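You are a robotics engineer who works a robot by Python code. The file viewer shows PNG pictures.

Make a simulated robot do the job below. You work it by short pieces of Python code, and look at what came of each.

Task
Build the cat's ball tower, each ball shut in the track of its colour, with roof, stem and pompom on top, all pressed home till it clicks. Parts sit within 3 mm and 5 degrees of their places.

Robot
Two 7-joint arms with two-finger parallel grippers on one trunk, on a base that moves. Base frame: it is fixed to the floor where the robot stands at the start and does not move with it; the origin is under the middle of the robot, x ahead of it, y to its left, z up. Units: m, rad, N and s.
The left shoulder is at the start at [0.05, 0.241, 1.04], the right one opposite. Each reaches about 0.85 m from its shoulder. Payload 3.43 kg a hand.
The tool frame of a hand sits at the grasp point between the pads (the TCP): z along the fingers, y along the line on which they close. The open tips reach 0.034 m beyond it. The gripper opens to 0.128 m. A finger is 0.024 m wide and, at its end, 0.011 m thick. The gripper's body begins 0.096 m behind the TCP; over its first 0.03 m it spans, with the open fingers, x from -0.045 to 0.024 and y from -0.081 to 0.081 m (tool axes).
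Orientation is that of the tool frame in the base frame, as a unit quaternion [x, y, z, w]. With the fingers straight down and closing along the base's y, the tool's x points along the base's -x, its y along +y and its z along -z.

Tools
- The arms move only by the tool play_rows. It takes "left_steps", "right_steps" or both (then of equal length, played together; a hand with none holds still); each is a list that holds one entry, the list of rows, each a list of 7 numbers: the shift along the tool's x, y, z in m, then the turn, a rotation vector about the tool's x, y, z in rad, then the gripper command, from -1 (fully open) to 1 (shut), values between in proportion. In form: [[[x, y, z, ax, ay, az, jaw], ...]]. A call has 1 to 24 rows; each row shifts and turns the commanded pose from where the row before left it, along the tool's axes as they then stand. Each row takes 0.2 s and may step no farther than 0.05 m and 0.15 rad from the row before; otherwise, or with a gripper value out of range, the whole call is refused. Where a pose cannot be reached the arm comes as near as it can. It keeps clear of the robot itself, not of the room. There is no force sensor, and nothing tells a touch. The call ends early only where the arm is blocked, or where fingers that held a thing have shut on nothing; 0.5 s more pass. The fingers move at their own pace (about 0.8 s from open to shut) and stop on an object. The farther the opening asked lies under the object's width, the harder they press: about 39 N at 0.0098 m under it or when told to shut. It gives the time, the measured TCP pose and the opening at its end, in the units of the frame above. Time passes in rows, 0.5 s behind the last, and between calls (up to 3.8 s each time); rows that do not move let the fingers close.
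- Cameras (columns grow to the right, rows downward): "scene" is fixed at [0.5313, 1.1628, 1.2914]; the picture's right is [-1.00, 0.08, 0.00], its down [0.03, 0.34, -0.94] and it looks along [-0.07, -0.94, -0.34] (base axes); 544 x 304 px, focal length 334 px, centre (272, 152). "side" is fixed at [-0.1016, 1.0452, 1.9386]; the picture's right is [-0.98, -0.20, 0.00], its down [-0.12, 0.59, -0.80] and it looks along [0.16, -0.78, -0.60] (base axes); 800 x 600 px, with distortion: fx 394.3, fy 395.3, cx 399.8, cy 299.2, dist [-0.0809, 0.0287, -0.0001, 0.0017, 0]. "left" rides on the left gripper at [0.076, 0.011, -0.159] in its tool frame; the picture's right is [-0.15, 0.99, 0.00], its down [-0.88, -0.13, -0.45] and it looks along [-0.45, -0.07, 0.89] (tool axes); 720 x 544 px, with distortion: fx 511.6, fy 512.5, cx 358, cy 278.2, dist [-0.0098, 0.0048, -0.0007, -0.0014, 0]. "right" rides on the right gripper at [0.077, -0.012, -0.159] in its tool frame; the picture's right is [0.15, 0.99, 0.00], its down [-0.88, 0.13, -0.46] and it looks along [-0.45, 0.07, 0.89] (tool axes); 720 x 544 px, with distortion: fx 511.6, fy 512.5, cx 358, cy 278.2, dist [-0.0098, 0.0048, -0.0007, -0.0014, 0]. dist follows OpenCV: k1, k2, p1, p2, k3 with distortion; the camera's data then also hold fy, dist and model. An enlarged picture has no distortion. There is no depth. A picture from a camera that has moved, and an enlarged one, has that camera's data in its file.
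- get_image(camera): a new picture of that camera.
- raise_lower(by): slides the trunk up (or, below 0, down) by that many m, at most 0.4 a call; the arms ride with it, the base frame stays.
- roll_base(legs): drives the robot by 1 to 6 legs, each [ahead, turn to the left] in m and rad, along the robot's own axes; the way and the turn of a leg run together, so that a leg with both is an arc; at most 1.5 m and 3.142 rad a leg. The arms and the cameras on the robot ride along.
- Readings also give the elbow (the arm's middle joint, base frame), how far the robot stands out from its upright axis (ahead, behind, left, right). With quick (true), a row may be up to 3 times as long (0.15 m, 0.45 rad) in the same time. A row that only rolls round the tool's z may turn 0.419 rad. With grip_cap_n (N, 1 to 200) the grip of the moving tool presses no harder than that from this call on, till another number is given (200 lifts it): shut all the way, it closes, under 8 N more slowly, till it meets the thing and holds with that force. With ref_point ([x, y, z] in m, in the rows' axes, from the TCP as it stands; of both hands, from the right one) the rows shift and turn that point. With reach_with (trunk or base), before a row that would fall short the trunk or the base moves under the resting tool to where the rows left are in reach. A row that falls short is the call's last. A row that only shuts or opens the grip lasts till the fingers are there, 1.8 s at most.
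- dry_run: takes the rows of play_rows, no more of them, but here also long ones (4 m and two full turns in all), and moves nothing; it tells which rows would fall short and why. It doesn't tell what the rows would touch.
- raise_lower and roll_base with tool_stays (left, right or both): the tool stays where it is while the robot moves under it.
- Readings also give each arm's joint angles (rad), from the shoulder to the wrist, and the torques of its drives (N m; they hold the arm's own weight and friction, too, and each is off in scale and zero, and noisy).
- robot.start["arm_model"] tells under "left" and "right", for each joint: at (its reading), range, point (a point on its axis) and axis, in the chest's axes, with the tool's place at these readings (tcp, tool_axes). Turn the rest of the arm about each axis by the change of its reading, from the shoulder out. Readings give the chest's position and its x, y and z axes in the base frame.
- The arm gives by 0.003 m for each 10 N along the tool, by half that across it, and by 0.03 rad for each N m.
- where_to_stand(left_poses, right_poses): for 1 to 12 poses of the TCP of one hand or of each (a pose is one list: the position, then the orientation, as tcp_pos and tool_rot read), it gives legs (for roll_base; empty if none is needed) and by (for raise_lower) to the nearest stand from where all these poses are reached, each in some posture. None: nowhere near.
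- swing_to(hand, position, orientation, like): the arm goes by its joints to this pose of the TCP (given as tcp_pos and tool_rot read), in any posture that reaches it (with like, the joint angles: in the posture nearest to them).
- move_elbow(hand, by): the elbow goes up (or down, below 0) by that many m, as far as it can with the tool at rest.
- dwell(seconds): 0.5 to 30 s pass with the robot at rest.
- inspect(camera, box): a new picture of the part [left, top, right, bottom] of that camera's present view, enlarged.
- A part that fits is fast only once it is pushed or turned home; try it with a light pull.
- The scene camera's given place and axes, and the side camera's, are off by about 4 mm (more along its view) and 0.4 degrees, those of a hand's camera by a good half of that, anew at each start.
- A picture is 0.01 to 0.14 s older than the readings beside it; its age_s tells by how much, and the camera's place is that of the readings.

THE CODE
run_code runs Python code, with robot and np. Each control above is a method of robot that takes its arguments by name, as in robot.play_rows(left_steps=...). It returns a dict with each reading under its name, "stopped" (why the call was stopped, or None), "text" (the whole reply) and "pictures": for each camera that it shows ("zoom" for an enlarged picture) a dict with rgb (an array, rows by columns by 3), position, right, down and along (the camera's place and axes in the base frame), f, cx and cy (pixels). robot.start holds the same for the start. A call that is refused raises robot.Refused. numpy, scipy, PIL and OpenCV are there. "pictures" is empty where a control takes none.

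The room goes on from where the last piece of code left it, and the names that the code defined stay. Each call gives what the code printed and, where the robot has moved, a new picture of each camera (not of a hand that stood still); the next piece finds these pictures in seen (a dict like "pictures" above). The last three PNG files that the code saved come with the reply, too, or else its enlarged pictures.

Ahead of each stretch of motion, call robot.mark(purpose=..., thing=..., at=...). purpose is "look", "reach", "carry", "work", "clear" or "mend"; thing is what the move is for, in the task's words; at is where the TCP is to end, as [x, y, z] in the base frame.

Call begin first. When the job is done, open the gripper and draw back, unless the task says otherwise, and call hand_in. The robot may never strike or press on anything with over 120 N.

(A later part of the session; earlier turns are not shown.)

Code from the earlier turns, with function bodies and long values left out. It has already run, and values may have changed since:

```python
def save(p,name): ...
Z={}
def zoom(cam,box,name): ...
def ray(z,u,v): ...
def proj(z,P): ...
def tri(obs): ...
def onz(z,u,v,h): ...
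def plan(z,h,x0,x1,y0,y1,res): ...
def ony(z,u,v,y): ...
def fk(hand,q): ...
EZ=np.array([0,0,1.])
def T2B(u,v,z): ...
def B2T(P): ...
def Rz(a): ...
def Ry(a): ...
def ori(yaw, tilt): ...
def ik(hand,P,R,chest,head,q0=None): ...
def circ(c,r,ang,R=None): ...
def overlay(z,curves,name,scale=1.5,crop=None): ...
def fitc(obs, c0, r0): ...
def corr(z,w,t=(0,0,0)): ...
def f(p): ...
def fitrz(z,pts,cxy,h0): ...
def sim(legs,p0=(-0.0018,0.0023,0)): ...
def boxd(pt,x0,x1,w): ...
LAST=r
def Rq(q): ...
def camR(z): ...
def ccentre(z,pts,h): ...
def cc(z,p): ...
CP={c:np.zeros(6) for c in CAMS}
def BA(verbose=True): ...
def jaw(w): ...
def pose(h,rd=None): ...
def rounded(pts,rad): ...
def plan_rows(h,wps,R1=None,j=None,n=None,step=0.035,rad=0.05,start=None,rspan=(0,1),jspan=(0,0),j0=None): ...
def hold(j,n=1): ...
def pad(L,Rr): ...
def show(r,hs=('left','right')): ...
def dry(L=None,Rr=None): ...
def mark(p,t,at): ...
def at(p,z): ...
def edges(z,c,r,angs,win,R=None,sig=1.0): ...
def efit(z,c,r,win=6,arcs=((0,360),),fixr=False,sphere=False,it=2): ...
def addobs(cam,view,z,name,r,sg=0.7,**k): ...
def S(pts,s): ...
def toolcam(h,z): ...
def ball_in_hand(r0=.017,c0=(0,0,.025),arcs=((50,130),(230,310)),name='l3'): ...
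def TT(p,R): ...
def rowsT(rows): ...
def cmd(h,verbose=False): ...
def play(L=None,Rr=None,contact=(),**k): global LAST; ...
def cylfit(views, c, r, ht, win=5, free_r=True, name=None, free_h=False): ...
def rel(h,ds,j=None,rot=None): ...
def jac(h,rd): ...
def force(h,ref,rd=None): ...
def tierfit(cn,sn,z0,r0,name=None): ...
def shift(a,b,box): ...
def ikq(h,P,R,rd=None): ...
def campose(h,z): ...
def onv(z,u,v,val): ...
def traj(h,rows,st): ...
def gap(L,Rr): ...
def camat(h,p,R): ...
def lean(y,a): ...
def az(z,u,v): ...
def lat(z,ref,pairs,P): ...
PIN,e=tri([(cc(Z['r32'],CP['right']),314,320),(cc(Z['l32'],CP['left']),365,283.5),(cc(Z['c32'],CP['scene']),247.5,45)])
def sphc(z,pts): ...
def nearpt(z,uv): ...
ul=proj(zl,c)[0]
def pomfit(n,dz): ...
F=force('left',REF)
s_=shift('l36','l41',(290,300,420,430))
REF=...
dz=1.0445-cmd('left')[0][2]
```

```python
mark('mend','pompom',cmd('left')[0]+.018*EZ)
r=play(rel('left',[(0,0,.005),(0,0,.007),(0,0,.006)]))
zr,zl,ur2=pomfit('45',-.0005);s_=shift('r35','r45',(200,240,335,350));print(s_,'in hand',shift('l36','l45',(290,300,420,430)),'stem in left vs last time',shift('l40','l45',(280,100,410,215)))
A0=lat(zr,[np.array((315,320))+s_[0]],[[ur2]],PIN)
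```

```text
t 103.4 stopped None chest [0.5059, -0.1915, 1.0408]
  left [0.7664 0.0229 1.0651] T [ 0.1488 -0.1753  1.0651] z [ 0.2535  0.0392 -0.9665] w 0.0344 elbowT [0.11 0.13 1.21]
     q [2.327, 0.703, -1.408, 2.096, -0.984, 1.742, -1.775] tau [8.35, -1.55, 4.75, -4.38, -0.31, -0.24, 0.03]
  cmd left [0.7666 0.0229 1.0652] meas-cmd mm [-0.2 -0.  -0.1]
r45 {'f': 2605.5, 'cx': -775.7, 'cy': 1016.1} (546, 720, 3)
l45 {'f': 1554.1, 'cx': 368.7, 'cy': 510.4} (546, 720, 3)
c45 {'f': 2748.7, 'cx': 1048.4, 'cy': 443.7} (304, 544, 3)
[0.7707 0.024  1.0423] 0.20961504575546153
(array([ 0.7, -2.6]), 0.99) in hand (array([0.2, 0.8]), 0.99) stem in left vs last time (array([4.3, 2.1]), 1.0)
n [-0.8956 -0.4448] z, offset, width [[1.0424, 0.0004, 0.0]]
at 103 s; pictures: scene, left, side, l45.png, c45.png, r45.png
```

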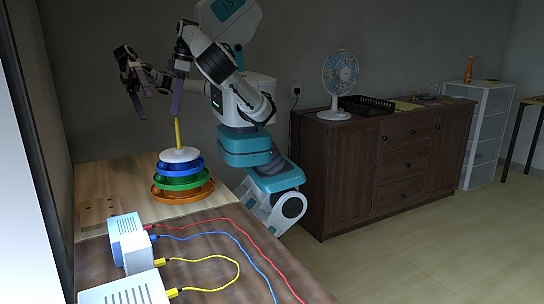

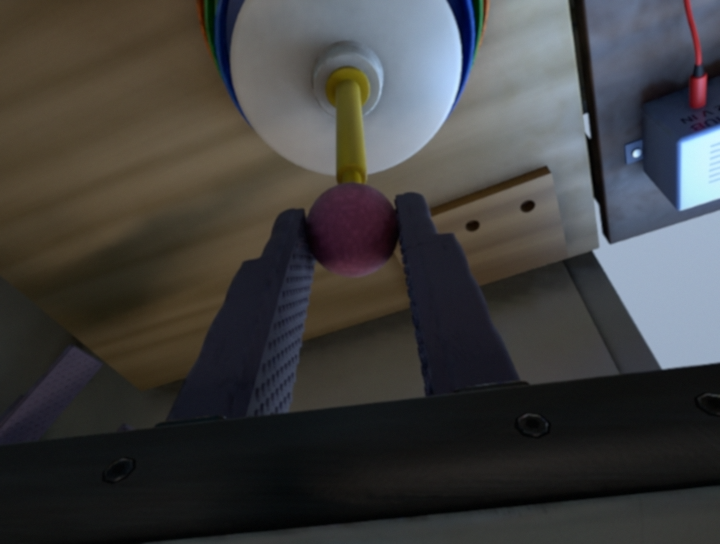

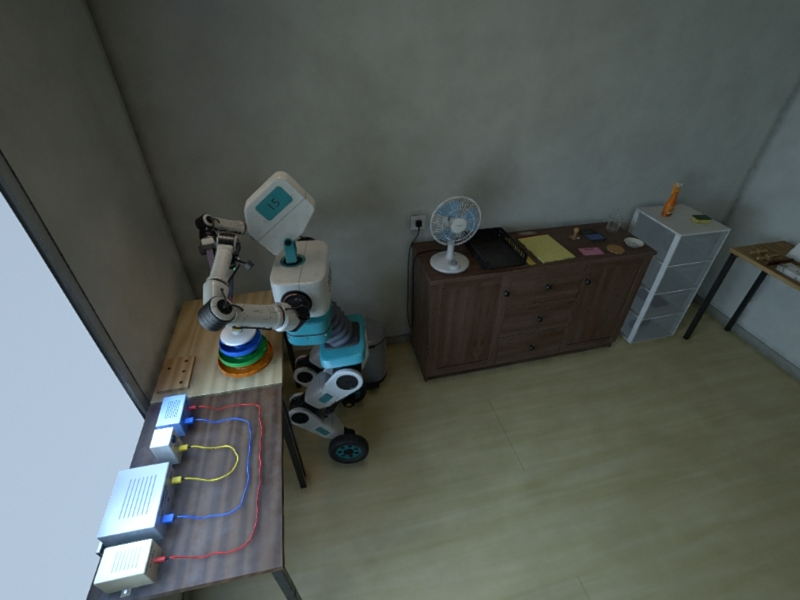

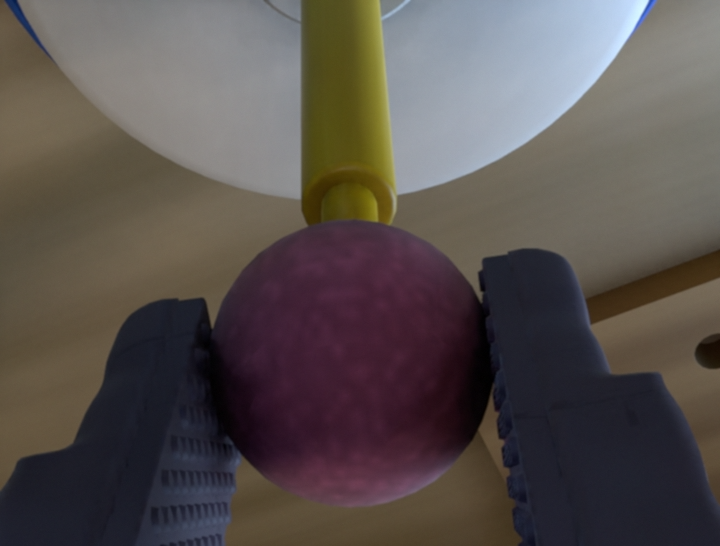

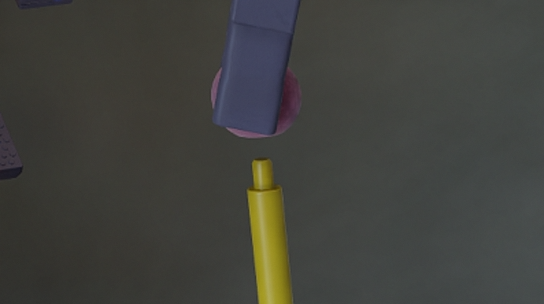

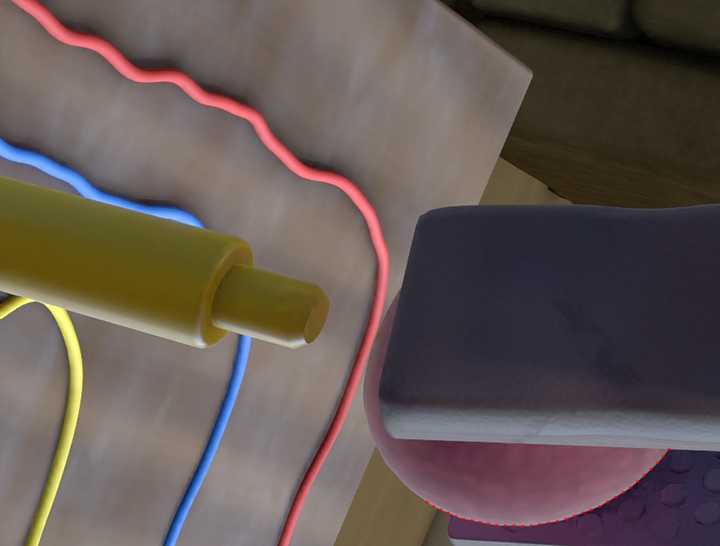

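```python
n_,o_=lat(zl,[(301,197),(397,195)],[[ul]],PIN)
REF=LAST;mark('mend','pompom',at(cmd('left')[0],1.043))
r=play(rel('left',[(.0001,.0006,-.004),(0,0,-.004),(0,0,-.003),(0,0,-.003),(0,0,-.0035)]),contact=('left',));F=force('left',REF);print('F',F)
zoom('left',[250,110,460,290],'l46');s_=shift('l36','l46',(290,300,420,430));print('in hand',s_)
if F[2]>-6 and pose('left')[0][2]<1.0505 and np.abs(s_[0]).max()<6:
    REF=LAST;mark('work','pompom',at(cmd('left')[0],1.043))
    r=play(rel('left',[(0,0,-.003),(0,0,-.003)]+[(.0002,0,-.003)]*4+[(0,0,0)]),contact=('left',));print('F',force('left',REF))
    zoom('scene',[130,95,240,208],'c47w');zoom('right',[510,80,650,185],'r47');zoom('scene',[155,98,200,135],'c47');print('vs last press',shift('c42','c47',(205,110,310,196)))
```

```text
n [-0.0637  0.998 ] z, offset, width [[1.0421, -0.0008, 0.0]]
t 104.8 stopped None chest [0.5059, -0.1915, 1.0408]
  left [0.7663 0.0241 1.0477] T [ 0.1492 -0.1742  1.0477] z [ 0.2534  0.0397 -0.9666] w 0.0344 elbowT [0.11 0.14 1.21]
     q [2.295, 0.721, -1.419, 2.15, -1.018, 1.71, -1.752] tau [7.93, -1.35, 4.82, -4.08, -0.32, -0.28, 0.02]
  cmd left [0.7667 0.0235 1.0477] meas-cmd mm [-0.4  0.6 -0. ]
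F [-0.1  0.1 -0.7]
l46 {'f': 1554.1, 'cx': 368.7, 'cy': 510.4} (546, 720, 3)
in hand (array([0., 1.]), 0.98)
t 106.3 stopped None chest [0.505, -0.1919, 1.0417]
  left [0.7677 0.0231 1.0417] T [ 0.15   -0.1757  1.0417] z [ 0.2672  0.0386 -0.9629] w 0.0344 elbowT [0.11 0.14 1.2 ]
     q [2.283, 0.728, -1.417, 2.171, -1.037, 1.696, -1.742] tau [1.0, -3.3, -1.12, 1.23, 1.15, -0.3, 0.09]
  cmd left [0.7675 0.0235 1.0297] meas-cmd mm [ 0.2 -0.4 12. ]
F [  1.  -1. -26.]
c47w {'f': 900.0, 'cx': 506.1, 'cy': 153.3} (304, 544, 3)
r47 {'f': 2605.5, 'cx': -775.7, 'cy': 1016.1} (546, 720, 3)
c47 {'f': 2748.7, 'cx': 1048.4, 'cy': 443.7} (304, 544, 3)
vs last press (array([0.6, 0.1]), 0.99)
at 106 s; pictures: scene, left, side, c47w.png, r47.png, c47.png
```

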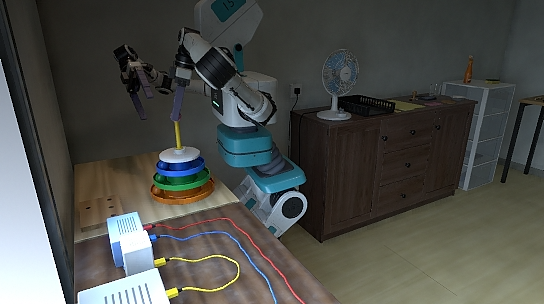

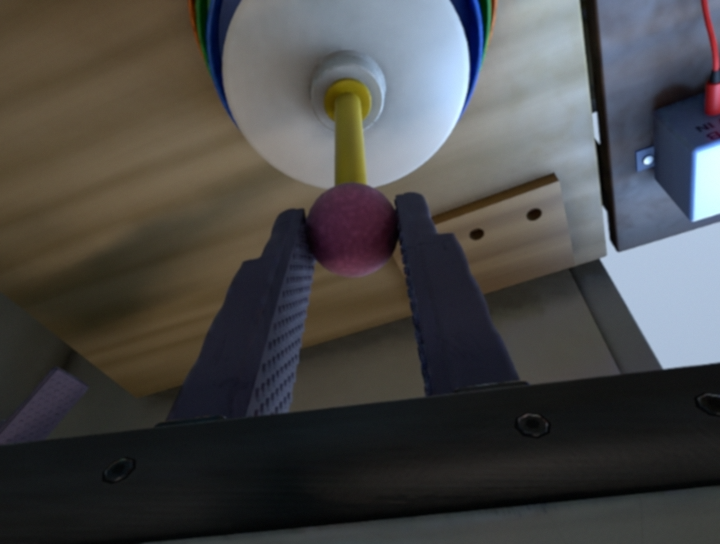

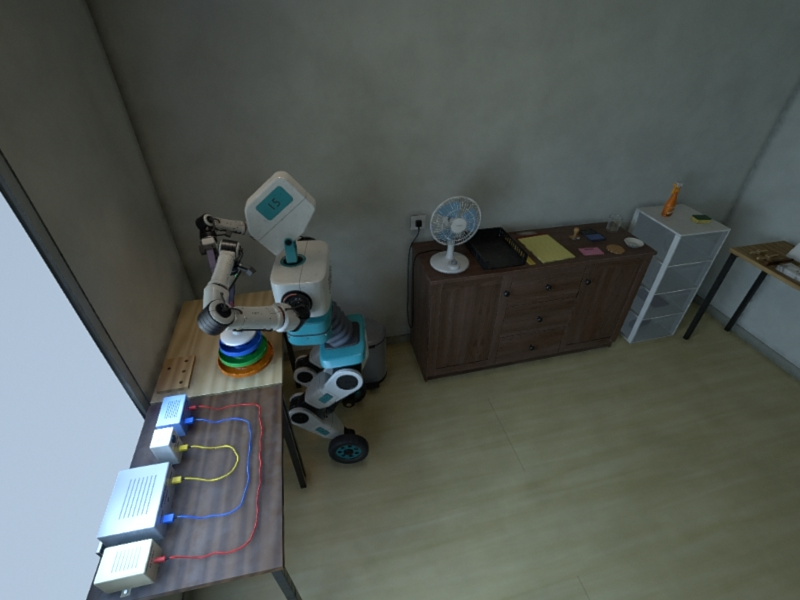

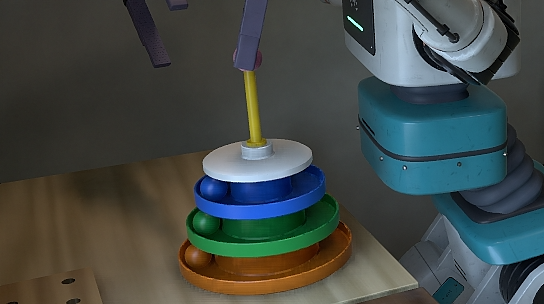

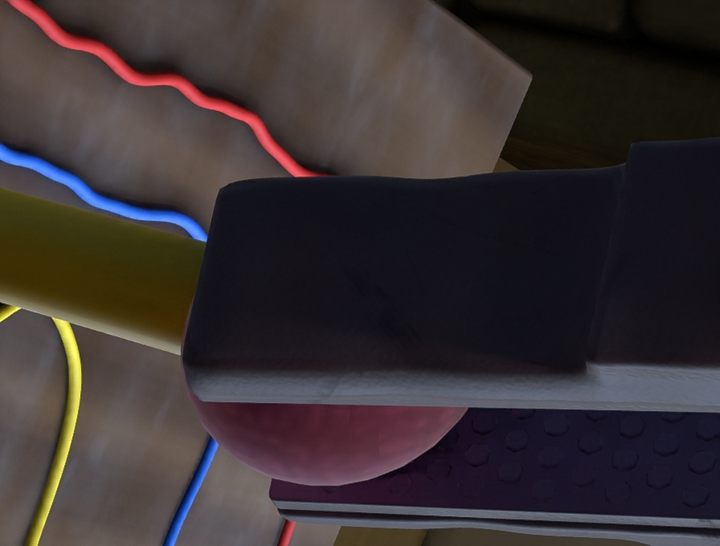

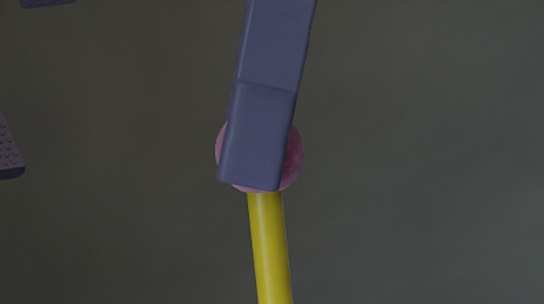

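```python
dz=1.0440-cmd('left')[0][2];mark('work','pompom',at(cmd('left')[0],1.044))
r=play(rel('left',[(-.0004,0,dz*.4),(-.0003,0,dz*.35),(-.0001,0,dz*.17),(0,0,dz*.08)]),contact=('left',));print('F',force('left',REF))
zoom('right',[510,80,650,185],'r48');zoom('scene',[155,98,200,135],'c48')
print('pompom now',shift('c47','c48',(205,110,310,186)),'free case at 1.0472',shift('c42','c44',(205,110,310,186)))
```

```text
t 107.3 stopped None chest [0.507, -0.1908, 1.0416]
  left [0.7666 0.0244 1.0433] T [ 0.1496 -0.174   1.0433] z [ 0.2574  0.0378 -0.9656] w 0.0344 elbowT [0.11 0.14 1.21]
     q [2.293, 0.728, -1.431, 2.164, -1.023, 1.693, -1.754] tau [8.26, -0.63, 5.13, -4.51, -0.52, 0.03, -0.02]
  cmd left [0.7667 0.0235 1.044 ] meas-cmd mm [-0.1  0.9 -0.7]
F [0.  1.9 1.9]
r48 {'f': 2605.5, 'cx': -775.7, 'cy': 1016.1} (546, 720, 3)
c48 {'f': 2748.7, 'cx': 1048.4, 'cy': 443.7} (304, 544, 3)
pompom now (array([-0.3, -0.1]), 0.99) free case at 1.0472 (array([ -1.3, -11.8]), 0.99)
at 107 s; pictures: scene, side, r48.png, c48.png
```

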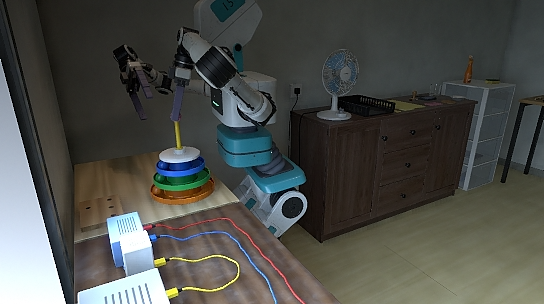

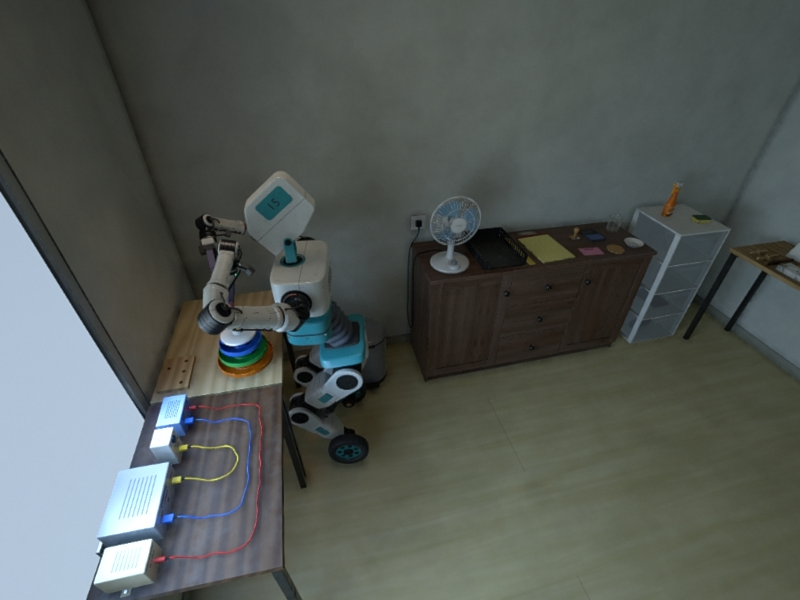

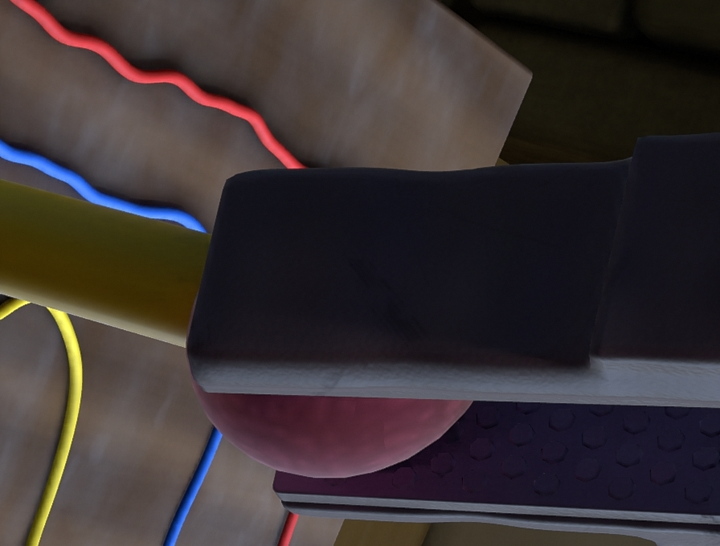

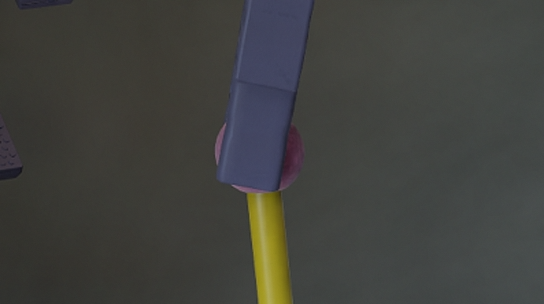

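```python
r=play(rel('left',[(0,0,.0005)]),contact=('left',));print('F',force('left',REF))
zoom('scene',[155,98,200,135],'c49')
print('pompom now',shift('c47','c49',(205,110,310,186)))
```

```text
t 107.6 stopped None chest [0.507, -0.1907, 1.0417]
  left [0.7667 0.0246 1.0434] T [ 0.1497 -0.1739  1.0434] z [ 0.2517  0.0371 -0.9671] w 0.0344 elbowT [0.11 0.14 1.21]
     q [2.293, 0.728, -1.433, 2.164, -1.023, 1.695, -1.754] tau [10.07, -1.3, 6.02, -5.41, -0.5, -0.08, -0.01]
  cmd left [0.7667 0.0235 1.0445] meas-cmd mm [ 0.   1.1 -1.1]
F [-0.9  0.1  6.7]
c49 {'f': 2748.7, 'cx': 1048.4, 'cy': 443.7} (304, 544, 3)
pompom now (array([-0.3,  0. ]), 0.99)
at 108 s; pictures: scene, side, c49.png
```

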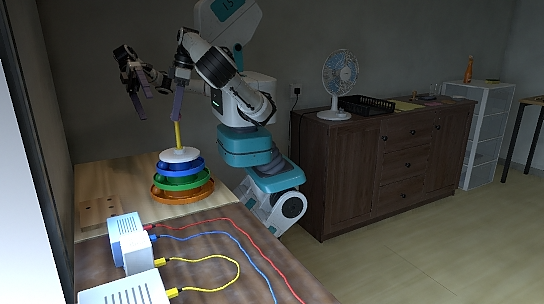

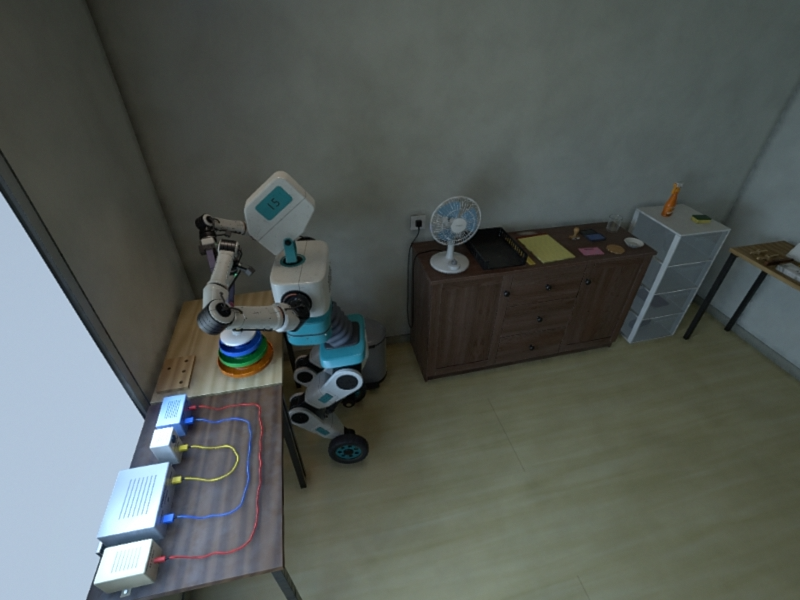

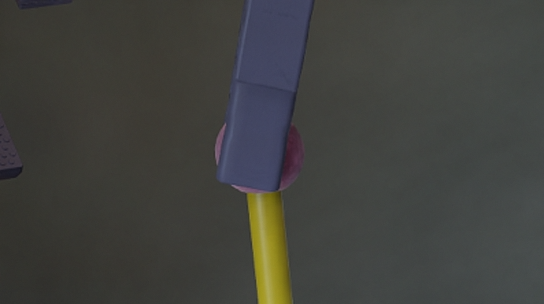

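```python
p0,R0=cmd('left');pd=p0-0.003*EZ;p1=T2B(.19,-.02,1.10)
L=rel('left',[(0,0,-.003)])+hold(1,1)+hold(jaw(.07),1)+plan_rows('left',[at(p0,1.10),p1],None,-1,n=9,rad=.025,start=(pd,R0),j0=jaw(.07))
d=robot.dry_run(**pad(L,None));print(d['text'])
zoom('scene',[155,98,200,135],'c50');s_=shift('c47','c50',(205,110,310,186));print('still held',s_)
if 'every row is in reach' in d['text'] and abs(s_[0][1])<1.5:
    mark('clear','pompom',p1);r=play(L)
    zoom('scene',[115,105,250,212],'c51');zoom('side',[200,295,285,382],'s51');zoom('right',[170,0,650,220],'r51')
```

```text
every row is in reach
c50 {'f': 2748.7, 'cx': 1048.4, 'cy': 443.7} (304, 544, 3)
still held (array([-0.3,  0. ]), 0.99)
t 110.9 stopped None chest [0.507, -0.1908, 1.0417]
  left [0.7404 0.1816 1.1016] T [ 0.1915 -0.0203  1.1016] z [ 0.2574  0.0378 -0.9656] w 0.1279 elbowT [0.04 0.23 1.15]
     q [2.384, 1.126, -1.449, 1.988, -1.038, 1.988, -2.253] tau [7.17, -5.13, 4.75, -3.1, -0.26, -0.26, 0.04]
  cmd left [0.7392 0.1813 1.1001] meas-cmd mm [1.2 0.3 1.5]
c51 {'f': 950.5, 'cx': 526.3, 'cy': 133.5} (304, 544, 3)
s51 {'f': 2665.2, 'cx': 1484.4, 'cy': 28.9} (602, 800, 3)
r51 {'f': 764.4, 'cx': 280.8, 'cy': 417.0} (546, 720, 3)
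at 111 s; pictures: scene, left, side, c51.png, s51.png, r51.png
```

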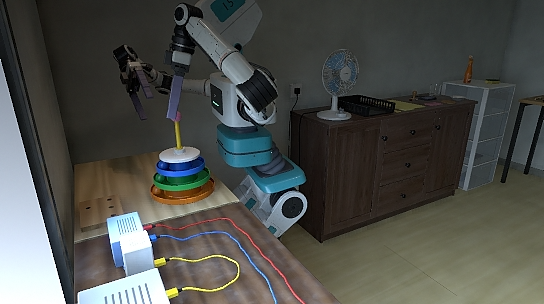

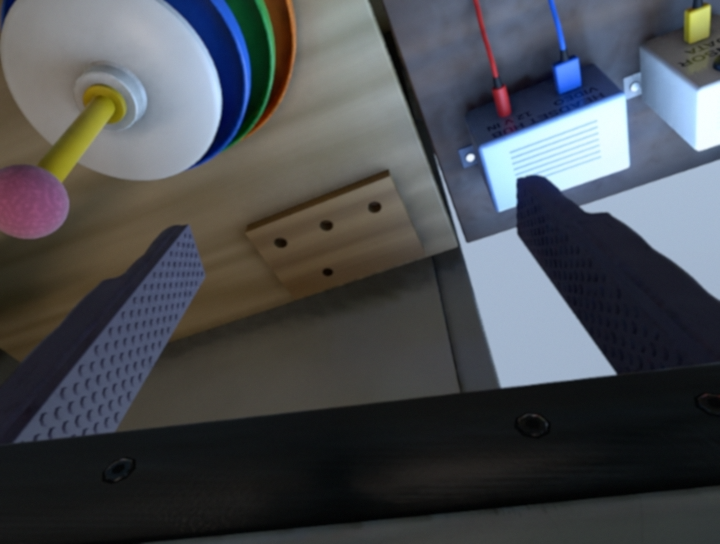

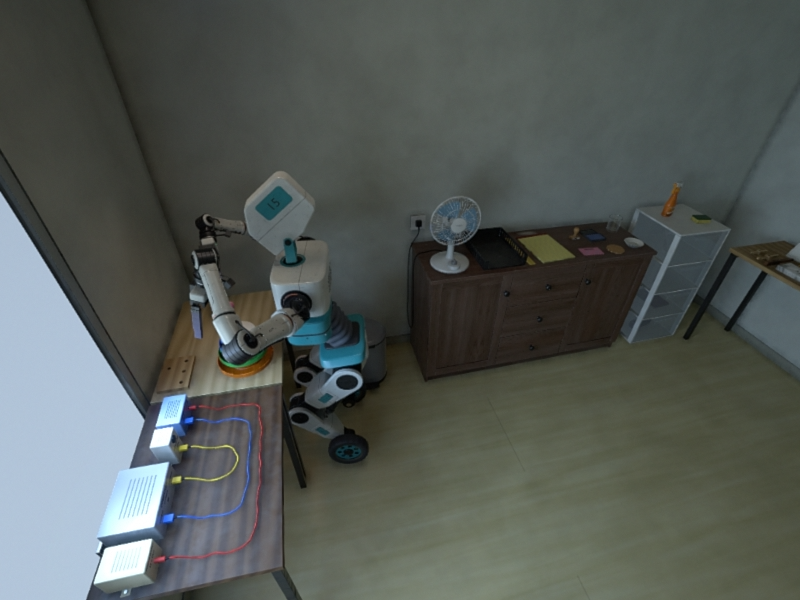

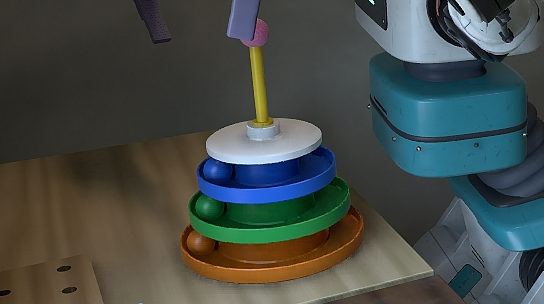

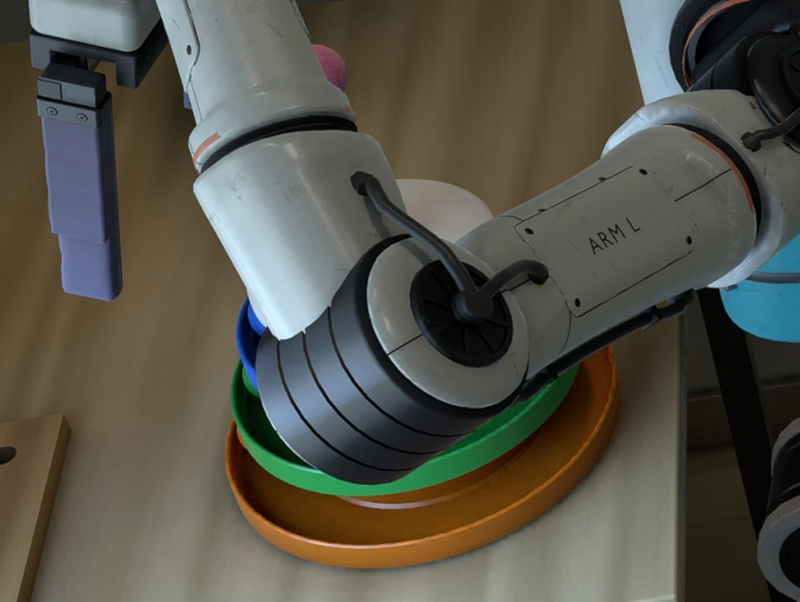

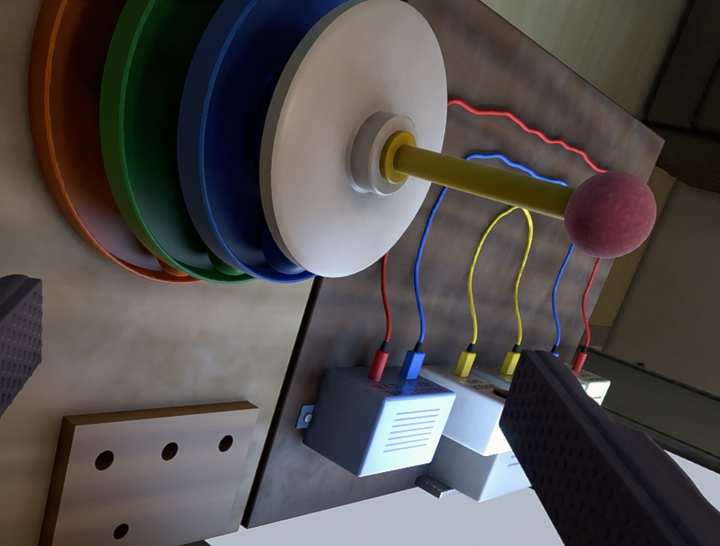

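```python
z=cc(zoom('right',[510,80,650,185],'r52'),CP['right'])
c,r_,E,m=efit(z,[.7708,.0243,1.0192],.0178,win=12,sphere=True,fixr=True,it=3);print(c,m)
c0,_,_,m0=efit(cc(Z['r48'],CP['right']),c,.0178,win=8,sphere=True,arcs=((40,125),),fixr=True,it=3);print('while held',c0,m0)
zoom('scene',[140,105,225,208],'c52')
```

```text
r52 {'f': 2605.5, 'cx': -775.7, 'cy': 1016.1} (546, 720, 3)
[0.7714 0.0246 1.0191] 0.2902579475545425
while held [0.7717 0.0247 1.0191] 0.14520093083453184
c52 {'f': 987.4, 'cx': 536.2, 'cy': 138.7} (304, 544, 3)
at 111 s; pictures: r52.png, c52.png
```

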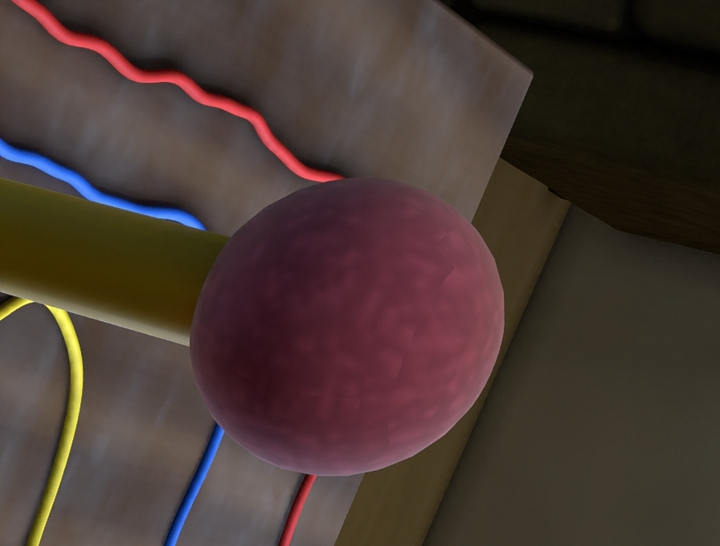

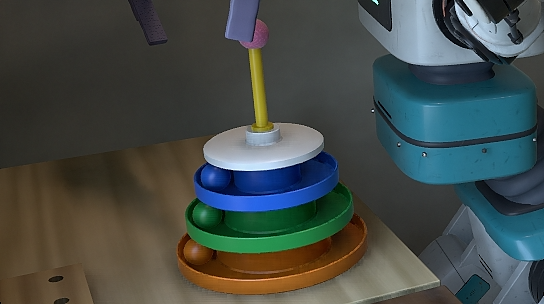

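Request:
hand_in()

```text
Handed in.
```

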